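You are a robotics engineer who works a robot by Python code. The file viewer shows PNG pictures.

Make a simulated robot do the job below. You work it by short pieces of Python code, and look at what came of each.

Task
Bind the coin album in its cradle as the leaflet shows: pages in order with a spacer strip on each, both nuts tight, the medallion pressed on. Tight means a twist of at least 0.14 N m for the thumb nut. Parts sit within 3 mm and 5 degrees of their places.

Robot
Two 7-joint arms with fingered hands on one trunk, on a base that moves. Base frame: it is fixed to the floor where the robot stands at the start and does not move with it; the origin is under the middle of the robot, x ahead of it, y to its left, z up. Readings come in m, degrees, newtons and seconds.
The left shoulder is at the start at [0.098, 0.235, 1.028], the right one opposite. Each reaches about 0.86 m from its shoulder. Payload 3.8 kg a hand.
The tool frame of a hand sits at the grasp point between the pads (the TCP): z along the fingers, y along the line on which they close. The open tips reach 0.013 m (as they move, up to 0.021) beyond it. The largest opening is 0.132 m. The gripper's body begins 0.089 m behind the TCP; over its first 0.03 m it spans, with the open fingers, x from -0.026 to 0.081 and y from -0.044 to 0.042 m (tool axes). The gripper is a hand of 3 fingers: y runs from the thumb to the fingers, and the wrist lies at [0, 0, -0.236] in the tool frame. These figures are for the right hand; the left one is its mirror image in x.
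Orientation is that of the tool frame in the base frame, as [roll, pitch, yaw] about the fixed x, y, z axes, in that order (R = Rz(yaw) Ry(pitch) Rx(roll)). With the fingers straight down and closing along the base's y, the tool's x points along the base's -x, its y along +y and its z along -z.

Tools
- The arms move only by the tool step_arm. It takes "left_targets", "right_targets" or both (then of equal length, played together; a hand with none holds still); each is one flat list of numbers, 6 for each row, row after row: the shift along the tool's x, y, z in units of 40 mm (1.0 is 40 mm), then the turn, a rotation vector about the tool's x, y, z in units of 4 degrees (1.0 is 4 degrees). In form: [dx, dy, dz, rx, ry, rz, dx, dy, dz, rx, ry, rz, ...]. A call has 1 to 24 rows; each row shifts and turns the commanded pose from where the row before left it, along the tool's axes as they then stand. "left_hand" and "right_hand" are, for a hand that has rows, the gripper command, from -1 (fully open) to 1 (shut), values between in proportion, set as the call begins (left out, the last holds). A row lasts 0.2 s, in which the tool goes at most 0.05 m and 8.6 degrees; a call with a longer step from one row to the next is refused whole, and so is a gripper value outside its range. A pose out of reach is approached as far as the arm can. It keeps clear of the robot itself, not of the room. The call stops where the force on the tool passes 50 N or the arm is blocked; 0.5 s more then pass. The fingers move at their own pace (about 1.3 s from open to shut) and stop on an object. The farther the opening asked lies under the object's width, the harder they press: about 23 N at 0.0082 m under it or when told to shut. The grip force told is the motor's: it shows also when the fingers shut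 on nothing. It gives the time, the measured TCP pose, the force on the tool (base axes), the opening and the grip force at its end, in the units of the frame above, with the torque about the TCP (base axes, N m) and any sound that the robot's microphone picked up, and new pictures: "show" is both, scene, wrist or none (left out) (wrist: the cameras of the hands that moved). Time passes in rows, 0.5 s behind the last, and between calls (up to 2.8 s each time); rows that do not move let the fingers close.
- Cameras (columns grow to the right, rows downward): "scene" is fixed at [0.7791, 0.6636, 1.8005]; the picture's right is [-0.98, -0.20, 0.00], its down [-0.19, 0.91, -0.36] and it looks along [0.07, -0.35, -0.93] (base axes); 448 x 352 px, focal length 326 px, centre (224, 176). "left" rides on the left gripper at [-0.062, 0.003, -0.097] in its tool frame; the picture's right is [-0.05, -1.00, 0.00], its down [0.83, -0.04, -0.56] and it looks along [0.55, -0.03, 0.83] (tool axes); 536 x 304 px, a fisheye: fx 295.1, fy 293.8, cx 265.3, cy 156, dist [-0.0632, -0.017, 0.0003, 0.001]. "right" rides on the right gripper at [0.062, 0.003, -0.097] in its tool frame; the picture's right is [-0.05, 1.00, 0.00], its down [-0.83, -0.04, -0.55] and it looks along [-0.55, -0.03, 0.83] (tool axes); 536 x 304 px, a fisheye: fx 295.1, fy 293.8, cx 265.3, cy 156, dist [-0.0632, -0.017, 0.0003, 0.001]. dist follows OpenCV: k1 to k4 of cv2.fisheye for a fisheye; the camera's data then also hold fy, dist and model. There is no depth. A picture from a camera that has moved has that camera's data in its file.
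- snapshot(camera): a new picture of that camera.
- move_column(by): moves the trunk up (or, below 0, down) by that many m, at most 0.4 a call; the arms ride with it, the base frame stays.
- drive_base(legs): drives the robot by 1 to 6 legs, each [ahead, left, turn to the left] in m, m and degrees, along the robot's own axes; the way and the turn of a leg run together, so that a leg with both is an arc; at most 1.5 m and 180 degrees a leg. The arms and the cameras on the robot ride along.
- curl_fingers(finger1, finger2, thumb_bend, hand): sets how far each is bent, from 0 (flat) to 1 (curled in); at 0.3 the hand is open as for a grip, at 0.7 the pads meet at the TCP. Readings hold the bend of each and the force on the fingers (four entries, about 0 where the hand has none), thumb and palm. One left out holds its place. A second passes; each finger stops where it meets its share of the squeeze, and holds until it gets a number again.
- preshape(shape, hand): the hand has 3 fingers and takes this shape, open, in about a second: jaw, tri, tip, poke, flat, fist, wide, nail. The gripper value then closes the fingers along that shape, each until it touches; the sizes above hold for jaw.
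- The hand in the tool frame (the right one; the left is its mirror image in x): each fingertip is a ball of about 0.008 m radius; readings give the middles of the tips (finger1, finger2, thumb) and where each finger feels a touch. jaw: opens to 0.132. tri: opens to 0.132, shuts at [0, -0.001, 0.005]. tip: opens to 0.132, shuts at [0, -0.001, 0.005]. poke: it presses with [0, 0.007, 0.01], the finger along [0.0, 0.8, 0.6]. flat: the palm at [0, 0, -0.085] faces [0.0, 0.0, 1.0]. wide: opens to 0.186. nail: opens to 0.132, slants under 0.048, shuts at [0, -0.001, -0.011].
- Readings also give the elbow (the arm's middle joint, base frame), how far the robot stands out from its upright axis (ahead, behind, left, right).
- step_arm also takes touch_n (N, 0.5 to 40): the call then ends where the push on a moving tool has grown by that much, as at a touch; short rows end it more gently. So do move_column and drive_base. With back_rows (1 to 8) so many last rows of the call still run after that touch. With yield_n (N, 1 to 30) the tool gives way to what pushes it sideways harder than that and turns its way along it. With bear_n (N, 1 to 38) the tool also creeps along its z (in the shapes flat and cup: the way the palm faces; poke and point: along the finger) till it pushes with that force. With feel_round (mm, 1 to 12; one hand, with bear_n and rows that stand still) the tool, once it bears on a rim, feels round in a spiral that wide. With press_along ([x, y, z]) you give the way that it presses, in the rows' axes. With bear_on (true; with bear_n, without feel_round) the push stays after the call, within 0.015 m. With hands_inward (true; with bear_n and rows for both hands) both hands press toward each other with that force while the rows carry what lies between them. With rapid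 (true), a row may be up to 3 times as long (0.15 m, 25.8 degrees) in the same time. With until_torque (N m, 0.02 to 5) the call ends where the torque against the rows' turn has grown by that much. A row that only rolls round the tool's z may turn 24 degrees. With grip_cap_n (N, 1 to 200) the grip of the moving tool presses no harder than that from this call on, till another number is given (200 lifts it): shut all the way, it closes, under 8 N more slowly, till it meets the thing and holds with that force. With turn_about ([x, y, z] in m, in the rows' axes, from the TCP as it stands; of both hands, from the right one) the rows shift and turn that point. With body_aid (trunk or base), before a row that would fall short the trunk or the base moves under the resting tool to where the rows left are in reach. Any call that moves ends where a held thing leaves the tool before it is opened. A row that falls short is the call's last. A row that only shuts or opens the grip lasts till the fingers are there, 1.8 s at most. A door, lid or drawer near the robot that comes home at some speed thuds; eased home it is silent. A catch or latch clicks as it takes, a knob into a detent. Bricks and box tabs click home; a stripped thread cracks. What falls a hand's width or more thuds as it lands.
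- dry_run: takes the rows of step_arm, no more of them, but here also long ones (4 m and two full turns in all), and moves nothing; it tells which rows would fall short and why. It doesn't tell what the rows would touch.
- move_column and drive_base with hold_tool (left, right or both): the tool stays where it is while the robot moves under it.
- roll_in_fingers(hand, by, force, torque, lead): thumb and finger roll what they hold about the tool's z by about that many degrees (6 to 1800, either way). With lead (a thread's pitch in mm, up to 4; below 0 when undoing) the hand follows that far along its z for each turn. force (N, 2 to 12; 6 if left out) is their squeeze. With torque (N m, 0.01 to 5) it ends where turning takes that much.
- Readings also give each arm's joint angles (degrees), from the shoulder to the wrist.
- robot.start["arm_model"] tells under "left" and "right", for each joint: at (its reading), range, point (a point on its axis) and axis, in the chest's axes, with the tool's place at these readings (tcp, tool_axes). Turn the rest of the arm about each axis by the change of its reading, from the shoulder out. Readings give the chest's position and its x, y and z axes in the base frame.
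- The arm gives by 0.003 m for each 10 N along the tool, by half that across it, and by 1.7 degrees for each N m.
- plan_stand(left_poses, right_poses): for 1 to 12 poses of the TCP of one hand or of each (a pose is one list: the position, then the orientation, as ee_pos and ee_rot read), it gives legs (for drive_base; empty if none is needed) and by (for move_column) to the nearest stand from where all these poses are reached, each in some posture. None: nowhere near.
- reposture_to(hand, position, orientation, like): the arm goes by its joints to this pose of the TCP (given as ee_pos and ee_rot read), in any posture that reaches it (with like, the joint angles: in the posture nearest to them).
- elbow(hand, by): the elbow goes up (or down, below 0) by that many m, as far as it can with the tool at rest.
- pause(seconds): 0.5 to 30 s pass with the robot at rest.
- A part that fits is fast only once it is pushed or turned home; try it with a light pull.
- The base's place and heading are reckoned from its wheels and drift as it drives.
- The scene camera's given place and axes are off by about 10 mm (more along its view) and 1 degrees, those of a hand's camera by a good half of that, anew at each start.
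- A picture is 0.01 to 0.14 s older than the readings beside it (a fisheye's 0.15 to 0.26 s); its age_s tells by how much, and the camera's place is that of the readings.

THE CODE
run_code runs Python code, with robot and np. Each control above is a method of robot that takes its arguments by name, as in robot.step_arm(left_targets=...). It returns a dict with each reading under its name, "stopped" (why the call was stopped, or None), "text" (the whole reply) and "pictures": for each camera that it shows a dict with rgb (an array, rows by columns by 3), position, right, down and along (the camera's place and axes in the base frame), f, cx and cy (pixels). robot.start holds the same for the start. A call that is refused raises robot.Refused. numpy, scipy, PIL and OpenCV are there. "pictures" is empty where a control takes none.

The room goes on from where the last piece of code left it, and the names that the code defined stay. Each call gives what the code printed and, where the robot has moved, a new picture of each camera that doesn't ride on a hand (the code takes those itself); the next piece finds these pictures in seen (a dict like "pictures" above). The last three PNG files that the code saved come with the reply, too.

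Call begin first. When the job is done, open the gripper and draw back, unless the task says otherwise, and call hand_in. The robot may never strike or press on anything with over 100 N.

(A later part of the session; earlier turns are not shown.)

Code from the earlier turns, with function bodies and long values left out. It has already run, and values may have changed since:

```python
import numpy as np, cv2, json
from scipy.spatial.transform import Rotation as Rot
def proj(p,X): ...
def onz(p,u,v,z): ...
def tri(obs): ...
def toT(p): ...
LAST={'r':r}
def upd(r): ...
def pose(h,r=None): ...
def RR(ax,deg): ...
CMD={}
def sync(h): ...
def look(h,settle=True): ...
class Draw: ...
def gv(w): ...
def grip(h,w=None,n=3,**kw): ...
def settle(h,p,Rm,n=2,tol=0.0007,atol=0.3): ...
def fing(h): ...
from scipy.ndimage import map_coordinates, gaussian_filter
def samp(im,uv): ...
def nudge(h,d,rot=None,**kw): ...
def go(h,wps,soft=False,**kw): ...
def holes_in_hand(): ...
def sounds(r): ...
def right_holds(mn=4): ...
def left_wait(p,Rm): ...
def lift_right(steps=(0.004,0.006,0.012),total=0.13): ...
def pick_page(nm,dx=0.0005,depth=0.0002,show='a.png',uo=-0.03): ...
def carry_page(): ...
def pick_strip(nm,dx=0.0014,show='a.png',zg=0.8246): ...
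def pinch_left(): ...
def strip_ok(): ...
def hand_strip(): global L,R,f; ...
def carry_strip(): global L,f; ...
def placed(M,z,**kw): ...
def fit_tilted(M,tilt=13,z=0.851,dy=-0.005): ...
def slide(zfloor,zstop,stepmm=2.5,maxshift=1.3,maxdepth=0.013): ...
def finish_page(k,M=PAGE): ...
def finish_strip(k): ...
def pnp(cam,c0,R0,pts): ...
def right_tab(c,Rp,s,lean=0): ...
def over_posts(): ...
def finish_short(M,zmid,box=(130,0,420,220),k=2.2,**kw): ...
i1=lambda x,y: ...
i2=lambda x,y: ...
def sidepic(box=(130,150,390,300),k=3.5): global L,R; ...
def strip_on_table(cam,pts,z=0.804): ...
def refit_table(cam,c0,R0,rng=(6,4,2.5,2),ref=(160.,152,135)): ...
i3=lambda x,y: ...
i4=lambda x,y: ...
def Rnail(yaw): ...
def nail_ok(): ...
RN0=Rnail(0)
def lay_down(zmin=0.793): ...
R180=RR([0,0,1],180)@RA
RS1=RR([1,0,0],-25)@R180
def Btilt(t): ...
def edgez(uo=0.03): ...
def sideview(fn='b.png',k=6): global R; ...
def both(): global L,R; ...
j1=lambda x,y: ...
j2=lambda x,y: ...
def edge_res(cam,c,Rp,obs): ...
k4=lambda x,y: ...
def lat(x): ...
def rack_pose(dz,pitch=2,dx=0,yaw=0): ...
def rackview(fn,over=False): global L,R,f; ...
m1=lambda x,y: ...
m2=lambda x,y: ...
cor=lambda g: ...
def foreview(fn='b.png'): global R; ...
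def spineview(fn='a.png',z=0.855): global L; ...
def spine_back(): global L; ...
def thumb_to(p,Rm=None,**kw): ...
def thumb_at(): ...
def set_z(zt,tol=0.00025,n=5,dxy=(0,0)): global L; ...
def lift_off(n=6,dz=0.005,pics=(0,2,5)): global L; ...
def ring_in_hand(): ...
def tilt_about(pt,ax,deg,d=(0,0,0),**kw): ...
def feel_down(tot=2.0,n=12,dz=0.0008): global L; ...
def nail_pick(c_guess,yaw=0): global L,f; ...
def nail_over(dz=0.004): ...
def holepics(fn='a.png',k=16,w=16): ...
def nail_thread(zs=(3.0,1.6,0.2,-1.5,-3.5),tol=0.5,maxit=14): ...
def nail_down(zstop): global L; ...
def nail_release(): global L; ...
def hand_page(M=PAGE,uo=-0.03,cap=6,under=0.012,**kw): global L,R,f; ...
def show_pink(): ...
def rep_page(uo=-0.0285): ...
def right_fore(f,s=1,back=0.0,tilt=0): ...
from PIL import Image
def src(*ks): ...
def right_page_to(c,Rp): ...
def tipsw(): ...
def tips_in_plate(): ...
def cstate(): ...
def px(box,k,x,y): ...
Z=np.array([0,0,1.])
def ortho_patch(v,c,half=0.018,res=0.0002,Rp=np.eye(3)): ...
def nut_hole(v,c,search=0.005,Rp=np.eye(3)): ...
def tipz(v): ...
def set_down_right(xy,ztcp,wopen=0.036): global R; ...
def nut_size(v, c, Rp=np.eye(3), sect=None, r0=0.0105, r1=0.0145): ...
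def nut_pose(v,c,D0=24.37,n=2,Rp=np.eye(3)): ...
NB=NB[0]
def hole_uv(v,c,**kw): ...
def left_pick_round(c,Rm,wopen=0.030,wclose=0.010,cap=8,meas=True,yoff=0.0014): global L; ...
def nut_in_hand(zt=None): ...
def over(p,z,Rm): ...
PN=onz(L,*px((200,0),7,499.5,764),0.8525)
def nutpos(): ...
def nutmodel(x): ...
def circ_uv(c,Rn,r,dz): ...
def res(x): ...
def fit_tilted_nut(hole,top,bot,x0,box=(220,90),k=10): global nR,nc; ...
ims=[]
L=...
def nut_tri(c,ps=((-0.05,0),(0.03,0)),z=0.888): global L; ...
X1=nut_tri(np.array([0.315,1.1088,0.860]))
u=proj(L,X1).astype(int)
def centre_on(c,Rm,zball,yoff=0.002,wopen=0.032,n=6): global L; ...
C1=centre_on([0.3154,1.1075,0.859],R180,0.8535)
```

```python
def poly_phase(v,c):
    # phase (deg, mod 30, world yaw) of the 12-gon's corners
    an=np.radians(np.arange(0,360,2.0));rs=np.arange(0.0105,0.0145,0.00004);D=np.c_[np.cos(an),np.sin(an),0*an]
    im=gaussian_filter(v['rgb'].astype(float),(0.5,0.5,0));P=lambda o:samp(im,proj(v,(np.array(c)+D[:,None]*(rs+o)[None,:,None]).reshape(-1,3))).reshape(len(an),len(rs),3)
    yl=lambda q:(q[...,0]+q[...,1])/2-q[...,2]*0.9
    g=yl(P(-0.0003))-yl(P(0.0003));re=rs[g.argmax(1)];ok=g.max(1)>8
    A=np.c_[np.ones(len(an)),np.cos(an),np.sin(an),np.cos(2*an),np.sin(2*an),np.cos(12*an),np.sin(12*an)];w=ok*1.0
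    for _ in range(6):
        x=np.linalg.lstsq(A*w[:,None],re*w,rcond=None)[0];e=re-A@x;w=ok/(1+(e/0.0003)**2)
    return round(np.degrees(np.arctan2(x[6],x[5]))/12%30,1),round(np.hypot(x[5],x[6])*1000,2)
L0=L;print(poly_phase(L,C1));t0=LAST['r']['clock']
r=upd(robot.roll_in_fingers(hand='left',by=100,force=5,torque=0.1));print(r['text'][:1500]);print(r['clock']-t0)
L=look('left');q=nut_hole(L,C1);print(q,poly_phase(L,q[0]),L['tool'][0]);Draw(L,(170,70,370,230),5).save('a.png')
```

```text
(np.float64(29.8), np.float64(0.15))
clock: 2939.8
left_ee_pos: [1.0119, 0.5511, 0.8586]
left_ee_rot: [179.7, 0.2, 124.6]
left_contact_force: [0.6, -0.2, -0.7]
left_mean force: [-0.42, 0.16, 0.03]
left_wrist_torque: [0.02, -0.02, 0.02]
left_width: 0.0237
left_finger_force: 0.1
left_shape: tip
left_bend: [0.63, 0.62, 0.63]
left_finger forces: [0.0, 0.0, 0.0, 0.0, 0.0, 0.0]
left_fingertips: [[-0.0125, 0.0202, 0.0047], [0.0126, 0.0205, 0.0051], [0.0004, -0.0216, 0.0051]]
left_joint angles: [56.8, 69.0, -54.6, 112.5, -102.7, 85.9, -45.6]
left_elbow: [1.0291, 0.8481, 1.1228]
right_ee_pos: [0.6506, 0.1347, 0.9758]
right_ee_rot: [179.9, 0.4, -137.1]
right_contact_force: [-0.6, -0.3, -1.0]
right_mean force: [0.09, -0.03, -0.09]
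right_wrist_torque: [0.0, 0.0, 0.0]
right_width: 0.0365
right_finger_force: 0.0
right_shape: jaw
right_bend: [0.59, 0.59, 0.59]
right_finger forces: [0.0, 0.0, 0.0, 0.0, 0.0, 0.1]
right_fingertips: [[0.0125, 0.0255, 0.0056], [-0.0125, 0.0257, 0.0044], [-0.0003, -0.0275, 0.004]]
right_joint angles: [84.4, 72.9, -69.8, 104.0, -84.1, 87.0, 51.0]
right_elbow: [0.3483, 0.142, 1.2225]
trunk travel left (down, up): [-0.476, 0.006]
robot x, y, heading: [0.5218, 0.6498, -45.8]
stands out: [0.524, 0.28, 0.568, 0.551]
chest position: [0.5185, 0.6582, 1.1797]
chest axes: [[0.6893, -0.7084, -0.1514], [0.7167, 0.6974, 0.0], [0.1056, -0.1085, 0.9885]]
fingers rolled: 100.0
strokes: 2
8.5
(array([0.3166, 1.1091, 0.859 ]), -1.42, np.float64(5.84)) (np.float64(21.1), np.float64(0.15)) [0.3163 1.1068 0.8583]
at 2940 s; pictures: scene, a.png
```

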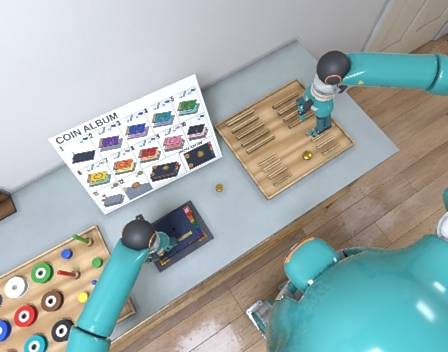

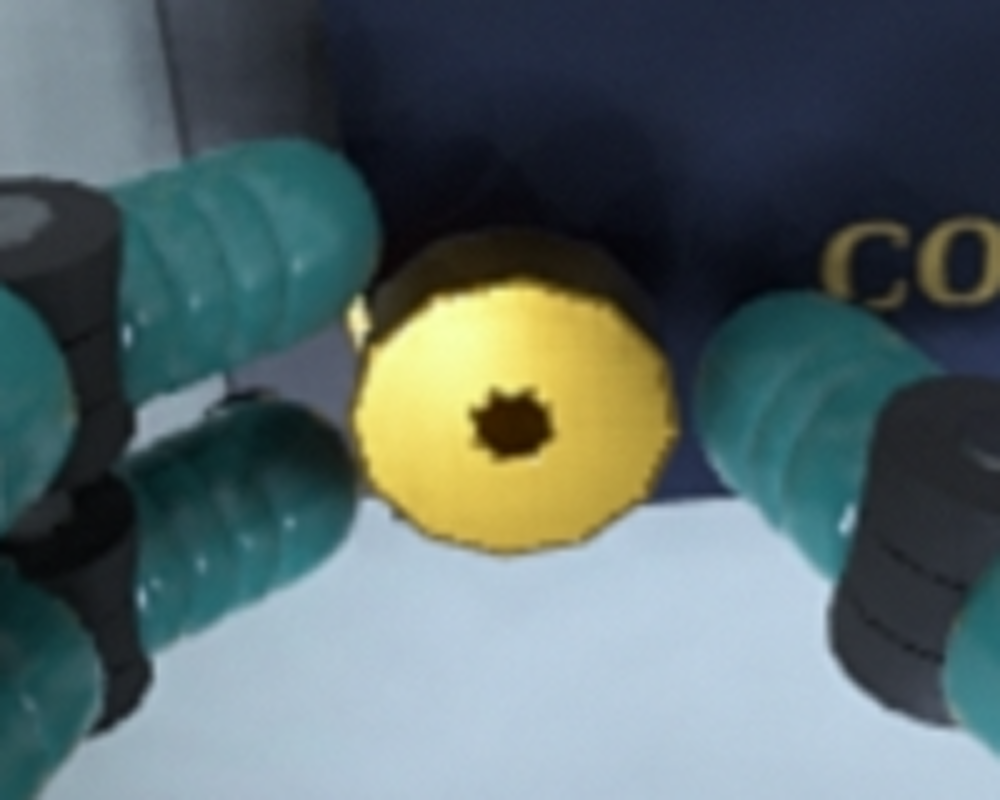

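```python
def j7(): return LAST['r']['left_joint angles'][6]
def yawR(deg): return RR([0,0,1],deg)@RN0
def cur_yaw(): y=LAST['r'] and pose('left')[1][:,1];return np.degrees(np.arctan2(-y[0],y[1]))
def spin(deg,per=18,**kw):
    # +deg = clockwise from above (about tool z)
    n=int(np.ceil(abs(deg)/per));r=upd(robot.step_arm(left_targets=[0,0,0,0,0,deg/n/4]*n,**kw))
    if r['stopped']: sync('left')
    else: p,Rm=CMD['left'];CMD['left']=(p,Rm@RR([0,0,1],deg))
    return r
def nut_tool(zt):
    P,Rm=L['tool'];q=nut_hole(L,np.array([P[0],P[1],zt]));return Rm.T@(q[0]-P),q[0]
sync('left');r=grip('left',0.034,n=3,grip_cap_n=10)
CMD['left']=L['tool'];nudge('left',[0,0.002,0.0],step=0.002)
r=spin(-(150-j7()));L=look('left');print(j7(),cur_yaw(),L['tool'][0],nut_tool(0.8585),r['stopped'],LAST['r']['left_joint angles'])
Draw(L,(170,70,370,230),5).save('a.png')
```

```text
146.6 -174.1010472049944 [0.3161 1.1092 0.8585] (array([ 0.0002,  0.0011, -0.    ]), array([0.3165, 1.1081, 0.8585])) None [46.1, 61.9, -38.4, 111.7, -108.8, 96.9, 146.6]
at 2945 s; pictures: scene, a.png
```

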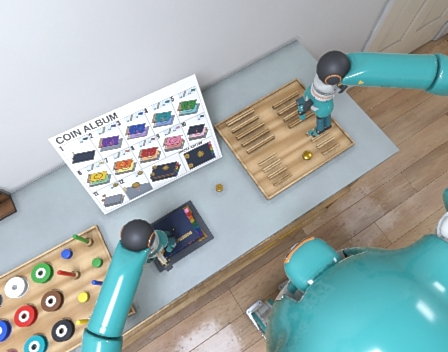

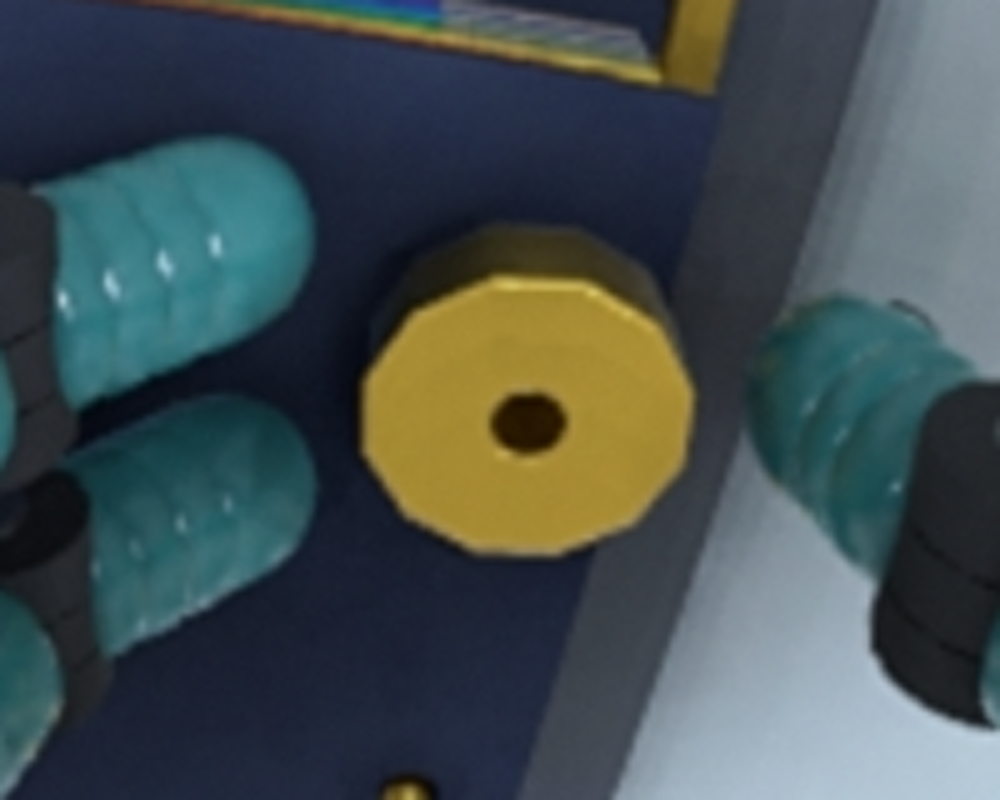

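```python
def rd(tag=''):
    global L
    L=look('left');r=LAST['r'];a,c=nut_tool(L['tool'][0][2]);ff=r['left_finger forces']
    print(tag,'j7 %.0f'%j7(),'tcp',L['tool'][0],'nut',(a[:2]*1000).round(1),'F',toT(r['left_mean force']).round(1),'Tz',r['left_wrist_torque'][2],'ff',[ff[0],ff[1],ff[4]],'w',r['left_width'],'ph %.1f'%((poly_phase(L,c)[0]-cur_yaw())%30))
rd('open');r=grip('left',0.012,n=7,grip_cap_n=6);rd('grip')
for i in range(5):
    r=spin(58,per=12,until_torque=0.1);s=sounds(r);rd(str(r['stopped'])[:60]+str(s))
    if r['stopped'] or min(LAST['r']['left_finger forces'][k] for k in(0,1,4))<0.3: break
Draw(L,(170,70,370,230),5).save('a.png')
```

```text
open j7 147 tcp [0.3163 1.1092 0.8585] nut [0.1 1.1] F [-0.1 -0.1  0.2] Tz 0.0 ff [0.1, 0.0, 0.0] w 0.0317 ph 15.2
grip j7 146 tcp [0.3161 1.1095 0.8584] nut [0.4 1.5] F [-0.7  0.8  0.2] Tz 0.0 ff [3.2, 2.0, 6.6] w 0.0146 ph 15.4
None[] j7 90 tcp [0.3162 1.1088 0.8577] nut [0.5 1.8] F [-0.1 -0.2 -0.3] Tz 0.02 ff [2.7, 2.9, 4.2] w 0.0144 ph 18.6
None[] j7 33 tcp [0.3157 1.1084 0.8582] nut [0.4 1.7] F [-0.2 -0.2  0.2] Tz 0.01 ff [2.5, 2.9, 4.0] w 0.0144 ph 19.6
None[] j7 -24 tcp [0.3148 1.108  0.858 ] nut [0.6 1.2] F [-0.7 -1.4  0.1] Tz 0.06 ff [2.5, 3.0, 5.2] w 0.0143 ph 20.5
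None[] j7 -82 tcp [0.3152 1.1083 0.8584] nut [0.5 0.9] F [-1.1 -2.9  0.2] Tz 0.03 ff [3.1, 2.8, 6.9] w 0.0149 ph 21.1
None[] j7 -140 tcp [0.3149 1.1084 0.8581] nut [0.6 1.2] F [-1.4 -1.1  0. ] Tz 0.03 ff [3.8, 3.1, 6.5] w 0.0154 ph 22.4
at 2958 s; pictures: scene, a.png
```

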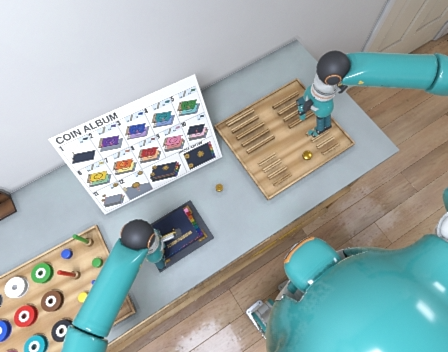

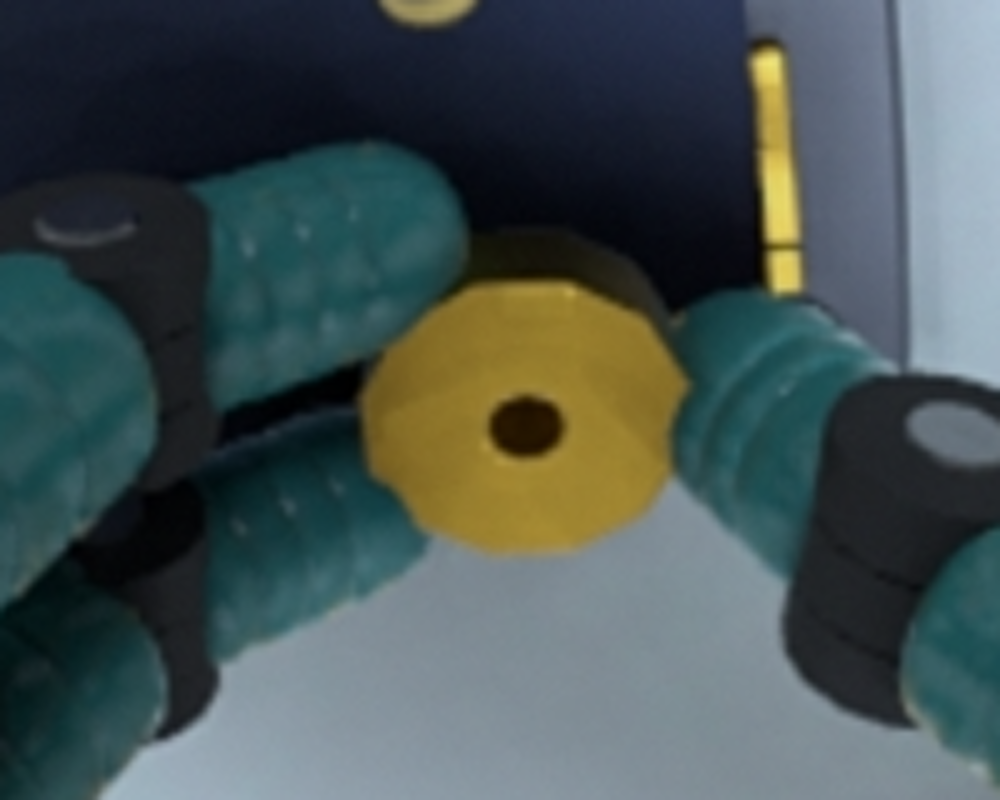

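```python
def rewind(ztcp,ztop):
    global L
    r=grip('left',0.034,n=4,grip_cap_n=10);sync('left');p,Rm=CMD['left'];CMD['left']=(p,yawR(cur_yaw()))
    if np.degrees(Rot.from_matrix(CMD['left'][1]@Rm.T).magnitude())>0.4:
        Rt=CMD['left'][1];CMD['left']=(p,Rm);go('left',[(p,Rt)],check=False)
    else: CMD['left']=(p,Rm)
    r=spin(-(152-j7()),per=22);L=look('left')
    for i in range(3):
        a,c=nut_tool(ztop);P,Rm=L['tool'];e=np.array([c[0],c[1],ztcp])-0.0006*Rm[:,1]-P
        if np.linalg.norm(e[:2])<0.0008 and abs(e[2])<0.0005: break
        nudge('left',0.75*e,step=0.002);L=look('left')
def stroke(deg=295,cap=6,tq=0.1,dz=0.0,per=12,wclose=0.012):
    r=grip('left',wclose,n=6,grip_cap_n=cap);rd('grip');j0=j7()
    n=int(np.ceil(deg/per));done=0
    for k in range(0,n,24):
        m=min(24,n-k);r=upd(robot.step_arm(left_targets=[0,0,dz/n/0.04,0,0,deg/n/4]*m,until_torque=tq));s=sounds(r)
        if r['stopped']: break
    sync('left');rd(str(r['stopped'])[:90]+str(s));return r['stopped'],j0-j7()
for k in range(2):
    rewind(0.8588,0.8585);st_,dg=stroke(dz=0.001,per=12.5);print(dg)
    if st_: break
grip('left',0.05,n=4,grip_cap_n=10);sync('left');nudge('left',[0,0,0.03],step=0.008);spin(-(-30-j7()),per=22);sync('left')
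X2=nut_tri(np.array([0.315,1.1085,0.858]))
```

```text
grip j7 148 tcp [0.3158 1.1091 0.8584] nut [-0.6  1.4] F [-0.8  0.9 -0.1] Tz -0.03 ff [2.1, 1.4, 4.3] w 0.0204 ph 0.1
None[] j7 -143 tcp [0.3147 1.1091 0.8594] nut [-0.5  1.1] F [-2.1 -1.8  0.1] Tz 0.04 ff [2.8, 1.4, 3.9] w 0.0196 ph 20.0
291.20000000000005
grip j7 149 tcp [0.3141 1.1075 0.8574] nut [0.9 1.2] F [-0.8  1.6 -0. ] Tz -0.01 ff [1.5, 1.3, 4.5] w 0.0188 ph 24.9
None[] j7 -143 tcp [0.3143 1.1085 0.8582] nut [0.5 1.5] F [-1.4 -2.1  0. ] Tz 0.0 ff [2.7, 1.4, 5.0] w 0.0184 ph 27.0
291.70000000000005
nut [0.3151 1.109  0.8581] [0.0002, 0.0002] [np.float64(24.36), np.float64(23.79)]
at 2996 s; pictures: scene
```

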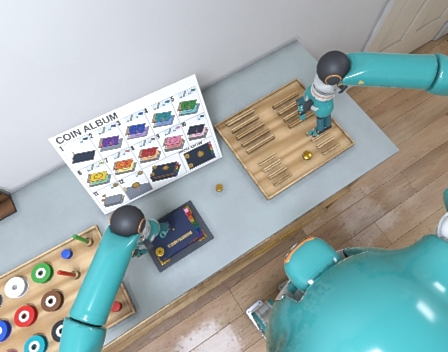

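```python
C1=centre_on([0.3151,1.109,0.8575],RN0,0.853,yoff=0.0006,wopen=0.034)
ztop=0.8575
for k in range(4):
    rewind(0.8578,ztop);st_,dg=stroke(dz=0.0,per=12.5,cap=7);print(dg);ztop-=0.00062*dg/290
    if st_: break
Draw(L,(170,70,370,230),5).save('a.png')
```

```text
nut in tool [0.  0.3 0.2] tips z [0.8523 0.8522 0.8534] tilt [-0.   0.2]
grip j7 150 tcp [0.315  1.1085 0.8576] nut [-1.   1.9] F [-0.5  1.3 -0.3] Tz -0.03 ff [2.5, 2.6, 6.5] w 0.0156 ph 2.4
None[] j7 -142 tcp [0.314  1.1089 0.8566] nut [-0.7  2. ] F [-1.5  1.3  0. ] Tz 0.03 ff [2.4, 4.0, 6.9] w 0.0152 ph 6.9
291.79999999999995
grip j7 149 tcp [0.3143 1.1082 0.857 ] nut [0.3 1.3] F [-1.3  1.4 -0.2] Tz 0.04 ff [2.1, 1.9, 5.7] w 0.0182 ph 11.5
stopped in row 24 (left hand): the torque grew by the amount asked; the commanded pose is [] j7 -122 tcp [0.314  1.1092 0.858 ] nut [-2.4  1.9] F [-0.9  1.3  1.1] Tz 0.02 ff [4.2, 1.5, 4.6] w 0.0186 ph 8.8
271.6
at 3034 s; pictures: scene, a.png
```

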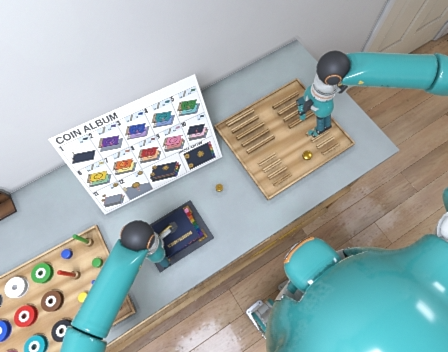

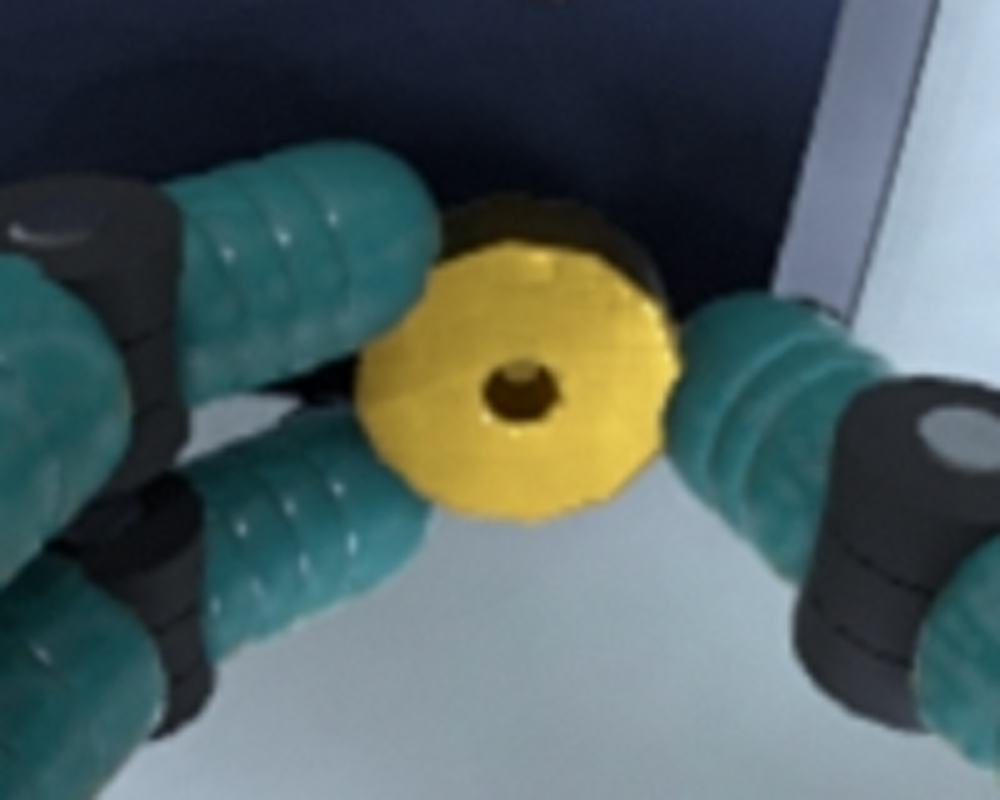

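```python
def tq(n=6):
    t=[upd(robot.pause(seconds=0.5))['left_wrist_torque'][2] for i in range(n)];return round(float(np.mean(t)),3),round(float(np.std(t)),3)
print('held',tq())
rewind(0.8572,0.856);print('open',tq(),tipz(L))
r=grip('left',0.012,n=6,grip_cap_n=8);rd('grip')
for i in range(9):
    r=spin(30,per=6,until_torque=0.12);s=sounds(r);t=tq(2);rd(str(r['stopped'])[:40]+str(s)+str(t))
    if r['stopped'] or t[0]>0.08 or min(LAST['r']['left_finger forces'][k] for k in(0,1,4))<0.3: break
Draw(L,(170,70,370,230),5).save('a.png')
```

```text
held (0.022, 0.026)
open (0.002, 0.012) [0.8518 0.8523 0.8527]
grip j7 149 tcp [0.3144 1.1082 0.8567] nut [0.3 1.4] F [-0.1  1.2  0.1] Tz 0.03 ff [1.9, 3.1, 6.1] w 0.019 ph 4.9
None[](0.08, 0.02) j7 120 tcp [0.315  1.1089 0.8565] nut [-0.3  1.9] F [ 2.2 -1.6 -0.2] Tz 0.04 ff [2.9, 5.2, 5.1] w 0.0183 ph 5.1
None[](0.05, 0.01) j7 90 tcp [0.3142 1.1067 0.8575] nut [-3.4  1.8] F [ 2.6 -3.5 -0.3] Tz 0.08 ff [5.0, 2.3, 6.2] w 0.0177 ph 3.8
None[](0.195, 0.015) j7 61 tcp [0.3147 1.1083 0.8573] nut [-0.8  1. ] F [ 2.3 -2.3  0.2] Tz 0.17 ff [3.4, 7.9, 8.0] w 0.0164 ph 4.0
at 3058 s; pictures: scene, a.png
```

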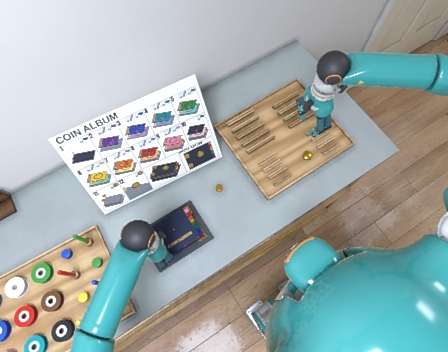

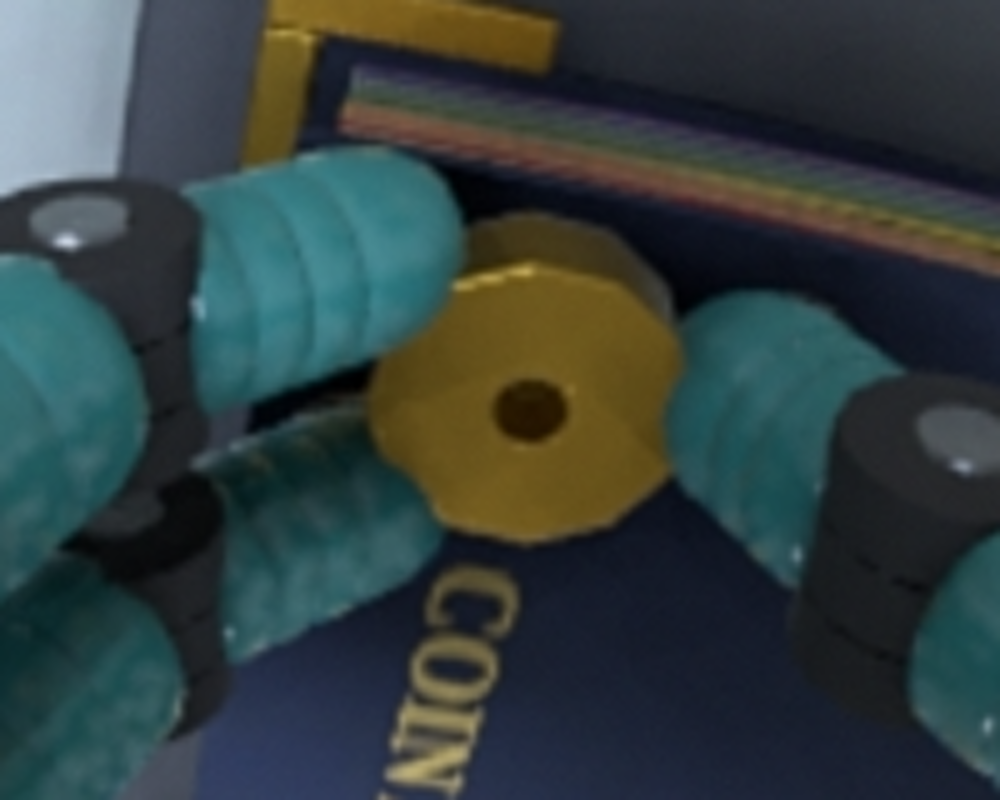

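```python
def nut_phase():
    a,c=nut_tool(L['tool'][0][2]-0.001);return poly_phase(L,c)
print(tq(6),nut_phase(),cur_yaw(),LAST['r'].get('left_touch'))
r=grip('left',0.008,n=4,grip_cap_n=12);print(tq(4));rd('harder');print(nut_phase(),cur_yaw())
for i in range(5):
    t=tq(3)[0]
    if t>0.215 or min(LAST['r']['left_finger forces'][k] for k in(0,1,4))<0.3: break
    r=spin(4,per=2,until_torque=0.12);rd(str(r['stopped'])[:40]+str(sounds(r)));print(t,nut_phase(),cur_yaw())
print(tq(5));Draw(L,(170,70,370,230),5).save('a.png')
```

```text
(0.175, 0.017) (np.float64(11.8), np.float64(0.12)) 97.7998254669862 [[-0.008, 0.0087, 0.0046], [0.0068, 0.0118, 0.0052], [0.0003, -0.0117, 0.0039]]
(0.193, 0.022)
harder j7 61 tcp [0.3147 1.1083 0.8571] nut [-0.7  1. ] F [ 2.6 -2.7 -0.4] Tz 0.2 ff [5.0, 9.4, 11.2] w 0.0164 ph 4.0
(np.float64(11.7), np.float64(0.15)) 97.7998254669862
None[] j7 56 tcp [0.3155 1.1082 0.857 ] nut [-0.8  1.6] F [ 2.3 -1.8 -0.2] Tz 0.22 ff [5.5, 10.3, 12.3] w 0.0172 ph 4.7
0.2 (np.float64(8.5), np.float64(0.09)) 93.69982546698618
(0.214, 0.019)
at 3072 s; pictures: scene, a.png
```

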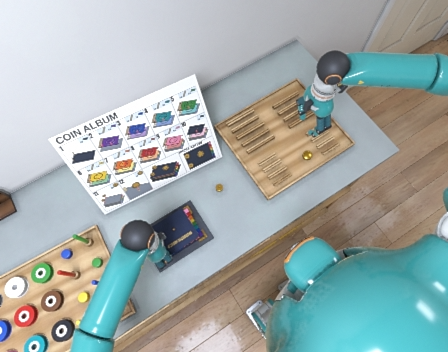

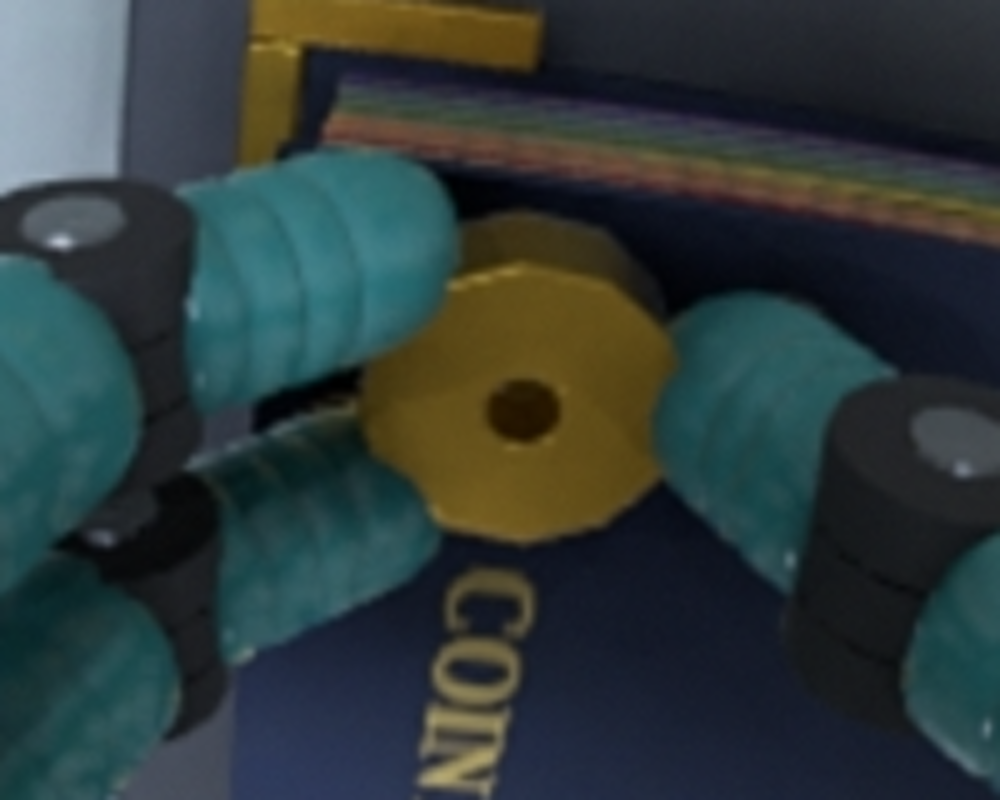

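```python
r=grip('left',0.036,n=5,grip_cap_n=10);print(sounds(r));L=look('left');print(nut_phase());sync('left');nudge('left',[0,0,0.03],step=0.008);L=look('left')
q=nut_hole(L,[0.3148,1.1085,0.856]);print(q,poly_phase(L,q[0]))
go('left',[([0.346,1.11,0.895],RS1),([0.346,1.105,0.864],RS1)],step=0.02,ang=8,grip=gv(0.13));L=look('left');Vs=L
Draw(L,(70,0,470,200),2.7).save('a.png');u=proj(L,q[0]).astype(int);Draw(L,(u[0]-50,u[1]-65,u[0]+70,u[1]+25),9).save('b.png')
go('left',[([0.346,1.11,0.91],RS1),([0.345,1.08,0.925],R180),([0.345,1.06,0.925],RN0)],step=0.03,ang=8)
X3=nut_tri(np.array([0.315,1.1085,0.856]))
```

```text
[]
(np.float64(8.1), np.float64(0.14))
(array([0.314 , 1.1084, 0.856 ]), -0.74, np.float64(5.49)) (np.float64(8.0), np.float64(0.15))
pose error [ 0.0011 -0.0031 -0.0016] 0.2450201700651085
nut [0.3142 1.1089 0.8569] [0.0003, 0.0003] [np.float64(24.33), np.float64(23.94)]
at 3086 s; pictures: scene, a.png, b.png
```

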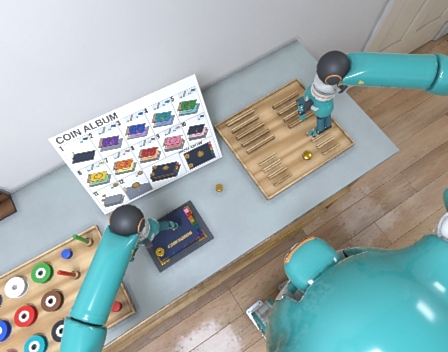

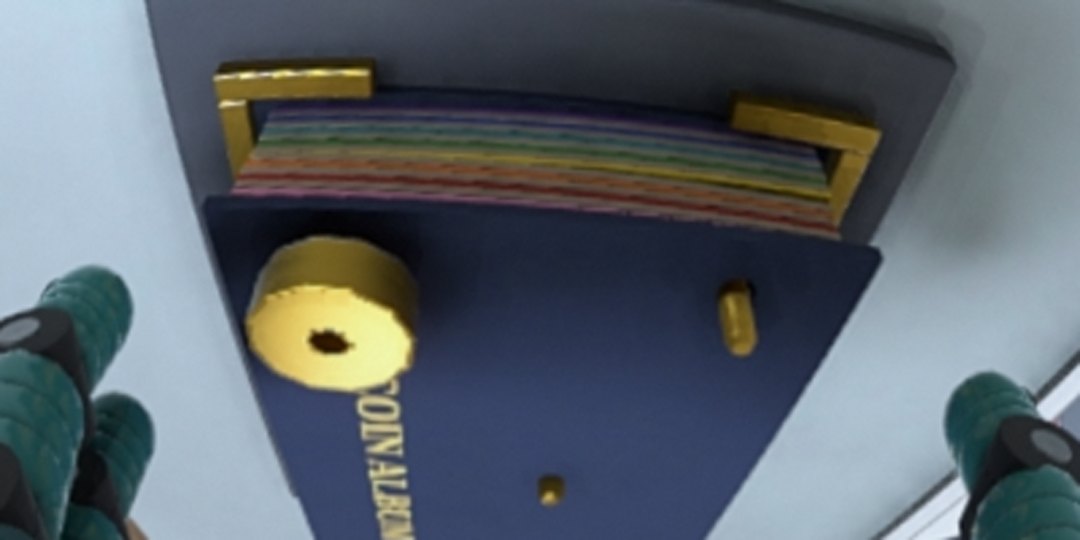

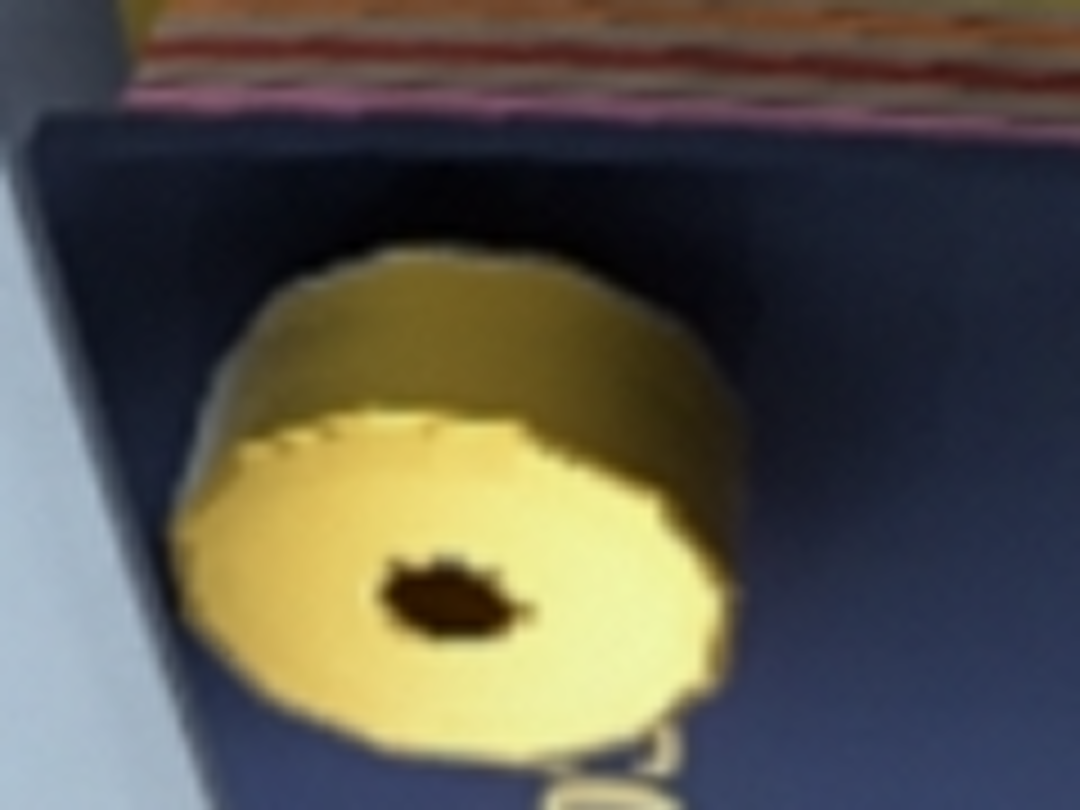

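```python
go('left',[([0.37,0.95,0.90],RN0),([NB[0],NB[1],0.85],RN0)],step=0.03,grip=gv(0.036),grip_cap_n=10);L=look('left')
NB=nut_hole(L,[NB[0],NB[1],0.8135])[0];print(NB)
NB,Pz=left_pick_round(NB,RN0,wclose=0.0155,cap=5,yoff=0.002)
ZT=Pz[0][2]-0.8135;ZB=Pz[0][2]-0.800;print(ZT,ZB,nut_in_hand());Draw(L,(170,70,370,230),5).save('a.png')
```

```text
[0.3935 0.8528 0.8135]
[0.3942 0.8508 0.8147] [0.8087 0.8086 0.8103] [1.6, 1.9, 0.0, 0.1, 0.0, 0.1] tilt [0.06 0.03] [0.3943 0.8526 0.8135]
left w 0.0178 gf 5.4 ff [1.7, 2.5, 0.0, 0.0, 5.3, 0.0] tips [[-0.0119, 0.0152, 0.0051], [0.0129, 0.0155, 0.005], [0.0, -0.0166, 0.0041]] F [-0.8 -0.8  1.2]
[[-0.0067, 0.0111, 0.0045], [0.0078, 0.0119, 0.0055], [0.0, -0.0132, 0.0071]]
left w 0.0174 gf 5.5 ff [1.5, 2.1, 0.0, 0.0, 3.6, 0.0] tips [[-0.0119, 0.0152, 0.0051], [0.0129, 0.0155, 0.005], [0.0, -0.0166, 0.0041]] F [-0.4 -0.3 -0.5]
[[-0.0075, 0.0109, 0.0048], [0.0071, 0.0113, 0.0059], [-0.0002, -0.0104, 0.0045]] [0.3942 0.8507 0.8175]
0.0005550455578866575 0.014055045557886614 (array([0.0002, 0.0023, 0.0006]), (-0.82, np.float64(5.77)), (np.float64(23.82), array([-0.1, -0.1]), 64))
at 3103 s; pictures: scene, a.png
```

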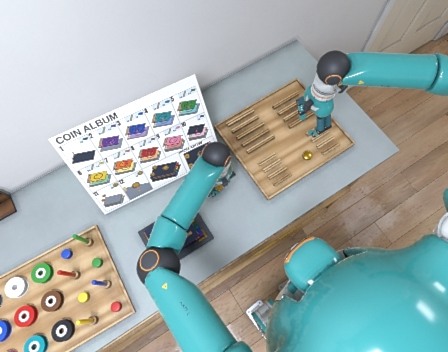

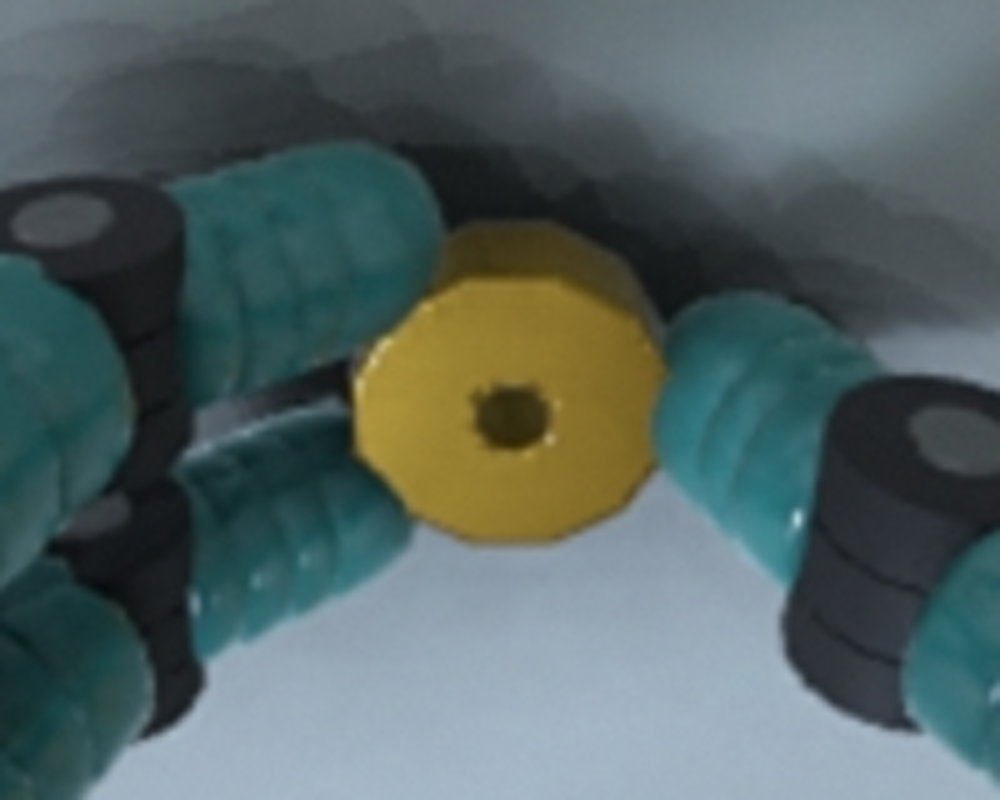

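```python
NH=nut_in_hand()[0];PF=np.array([0.3745,1.1075,0.8525])
nudge('left',[0,0,0.03],step=0.01)
go('left',[([0.385,0.93,0.89],RN0),(over(PF,0.897,RN0)+[-0.003,0,0],RN0)],step=0.018)
L=settle('left',over(PF,0.892,RN0)+[-0.004,0,0],RN0,n=1);print(nut_in_hand(),L['tool'][0]);fing('left');VA=L
ref0=nut_hole(L,[0.3142,1.1089,0.8565]);print(ref0)
u=proj(L,PF).astype(int);BX=(u[0]-20,u[1]-25);d=Draw(L,(BX[0],BX[1],BX[0]+40,BX[1]+40),20);d.circ(PF,0.0018,Z,(255,0,255));d.save('a.png')
d=Draw(L,(180,40,380,240),4);d.circ(ref0[0],0.0029,Z,(255,0,255));d.save('b.png')
```

```text
(array([0.0001, 0.0023, 0.0006]), (-1.54, np.float64(5.78)), (np.float64(23.74), array([-0. , -0.2]), 66)) [0.3717 1.1054 0.892 ]
left w 0.0174 gf 4.9 ff [1.6, 2.1, 0.0, 0.0, 3.6, 0.0] tips [[-0.0119, 0.0152, 0.0051], [0.0129, 0.0155, 0.005], [0.0, -0.0166, 0.0041]] F [-0.7 -0.4  0.3]
(array([0.3154, 1.1092, 0.8565]), -1.02, np.float64(5.19))
at 3110 s; pictures: scene, a.png, b.png
```

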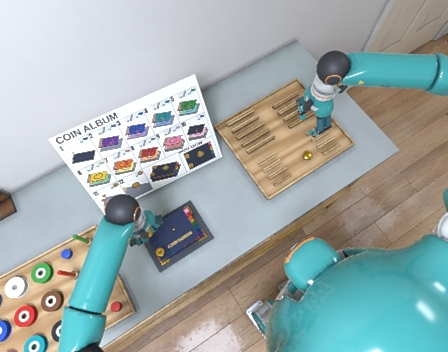

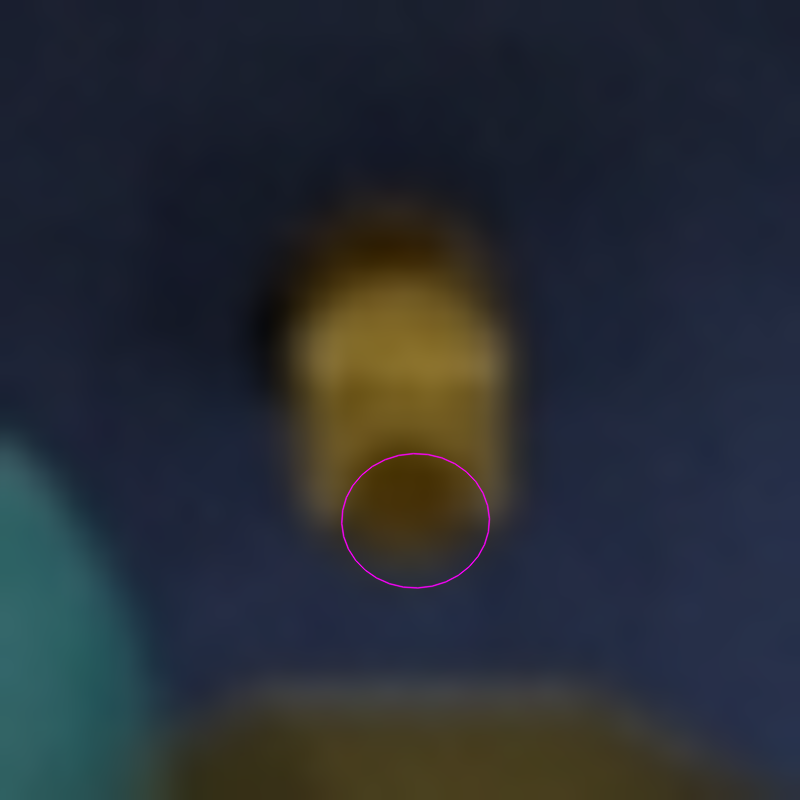

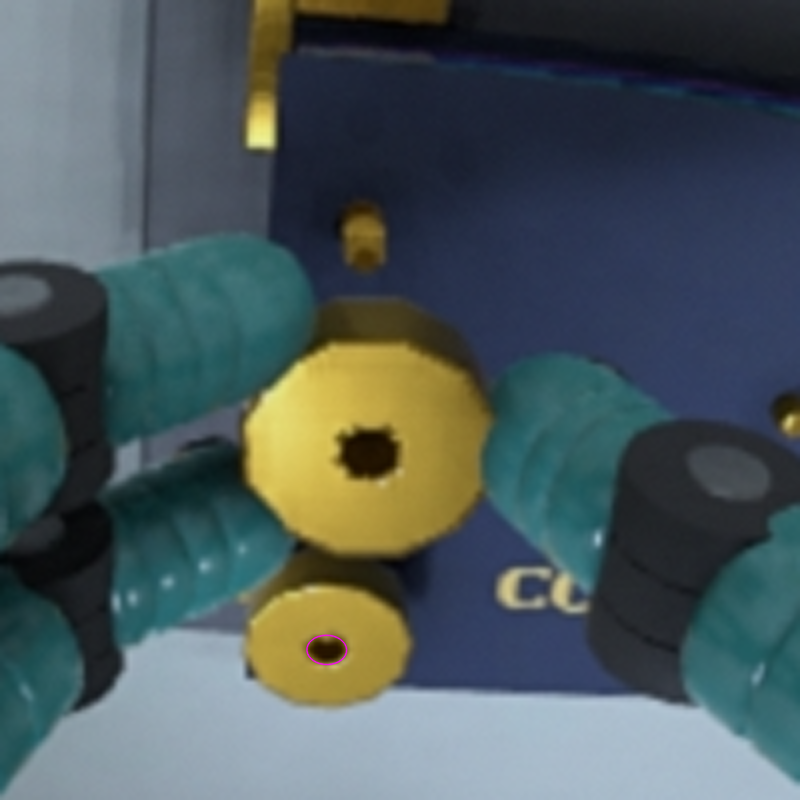

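```python
PF=onz(L,*px(BX,20,410,503),0.8525);REF=ref0[0];print(PF,np.linalg.norm((PF-REF)[:2]))
def nerr():
    P,Rm=L['tool'];a=nut_in_hand()[0];dr=nut_hole(L,REF)[0]-REF;tgt=PF+dr*[0.5,1,0];n0=P+Rm@np.array([NH[0],NH[1],ZB]);return n0-tgt,a-NH,dr
def show_n(r=None):
    e,sh,dr=nerr();ff=LAST['r']['left_finger forces'];print('err',(e*1000).round(1),'in-hand shift',(sh[:2]*1000).round(1),'ref drift',(dr[:2]*1000).round(1),'F',toT(LAST['r']['left_mean force']).round(1),[ff[0],ff[1],ff[4]]);return e,sh
CMD['left']=L['tool'];go('left',[(over(PF,0.8525+ZB+0.003,RN0),RN0)],step=0.004);L=look('left');e,sh=show_n()
for i in range(5):
    if np.linalg.norm(e[:2])<0.0005 and e[2]<0.002: break
    nudge('left',[-0.6*e[0],-0.6*e[1],-0.6*(e[2]-0.0012)],step=0.001);L=look('left');e,sh=show_n()
Draw(L,(180,40,380,260),4).save('b.png')
```

```text
[0.375  1.1077 0.8525] 0.05957777189950581
err [1.4 0.4 2.8] in-hand shift [-0.1 -0.1] ref drift [ 0.7 -0.2] F [-0.3  0.1 -0.2] [1.9, 2.1, 3.8]
err [0.9 0.6 1.9] in-hand shift [-0.1 -0.1] ref drift [-0.9 -0.8] F [ 0.  -0.3 -0.5] [1.9, 2.0, 3.8]
err [-0.7 -0.6  1.4] in-hand shift [-0.1 -0.1] ref drift [-0.4 -0.2] F [-0.  -0.3 -0.3] [1.9, 2.1, 3.9]
err [-0.2  0.2  1.4] in-hand shift [-0.1 -0.1] ref drift [-0.9 -0. ] F [-0.5  0.1 -1.1] [1.8, 2.1, 3.8]
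at 3115 s; pictures: scene, b.png
```

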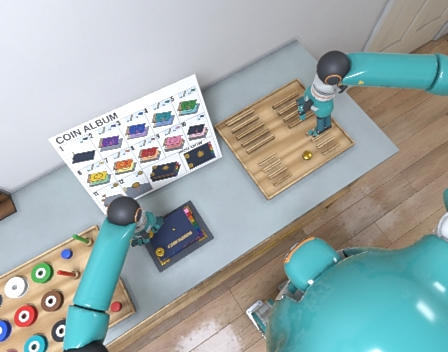

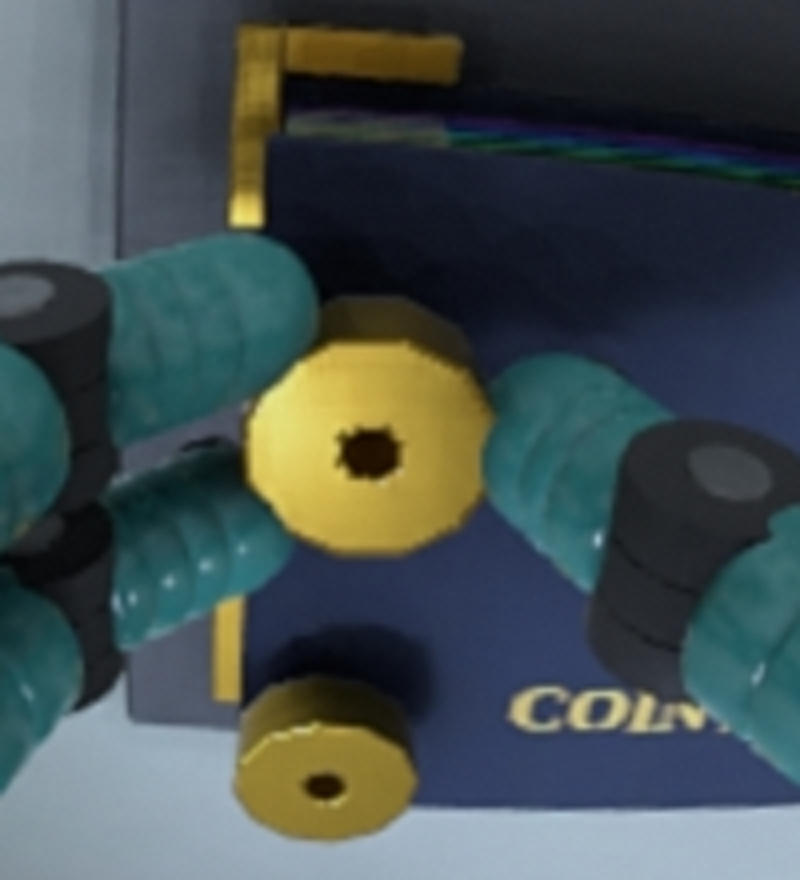

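```python
for i in range(9):
    nudge('left',[-0.4*e[0],-0.4*e[1],-0.001],step=0.0005);L=look('left');e,sh=show_n()
    if np.linalg.norm(sh[:2])>0.0006 or toT(LAST['r']['left_mean force'])[2]>0.8 or e[2]<-0.0045: break
Draw(L,(200,70,350,220),6).save('b.png')
```

```text
err [-0.2  0.2  1.4] in-hand shift [-0.1 -0.1] ref drift [-0.8 -0. ] F [ 0.2 -0.1 -0.2] [2.1, 1.6, 3.5]
err [ 0.2  0.3 -0. ] in-hand shift [0.2 0. ] ref drift [ 0.2 -0.9] F [-0.5  0.3 -0.6] [2.0, 2.2, 3.8]
err [ 0.3  0.3 -0.6] in-hand shift [ 0.  -0.2] ref drift [-1.4 -0.2] F [-0.1  0.3 -0.2] [1.6, 2.2, 3.5]
err [ 0.5  1.  -2.6] in-hand shift [-1.9  0.1] ref drift [ 0.4 -0.4] F [ 0.2 -0.3 -0. ] [0.4, 0.2, 0.6]
at 3120 s; pictures: scene, b.png
```

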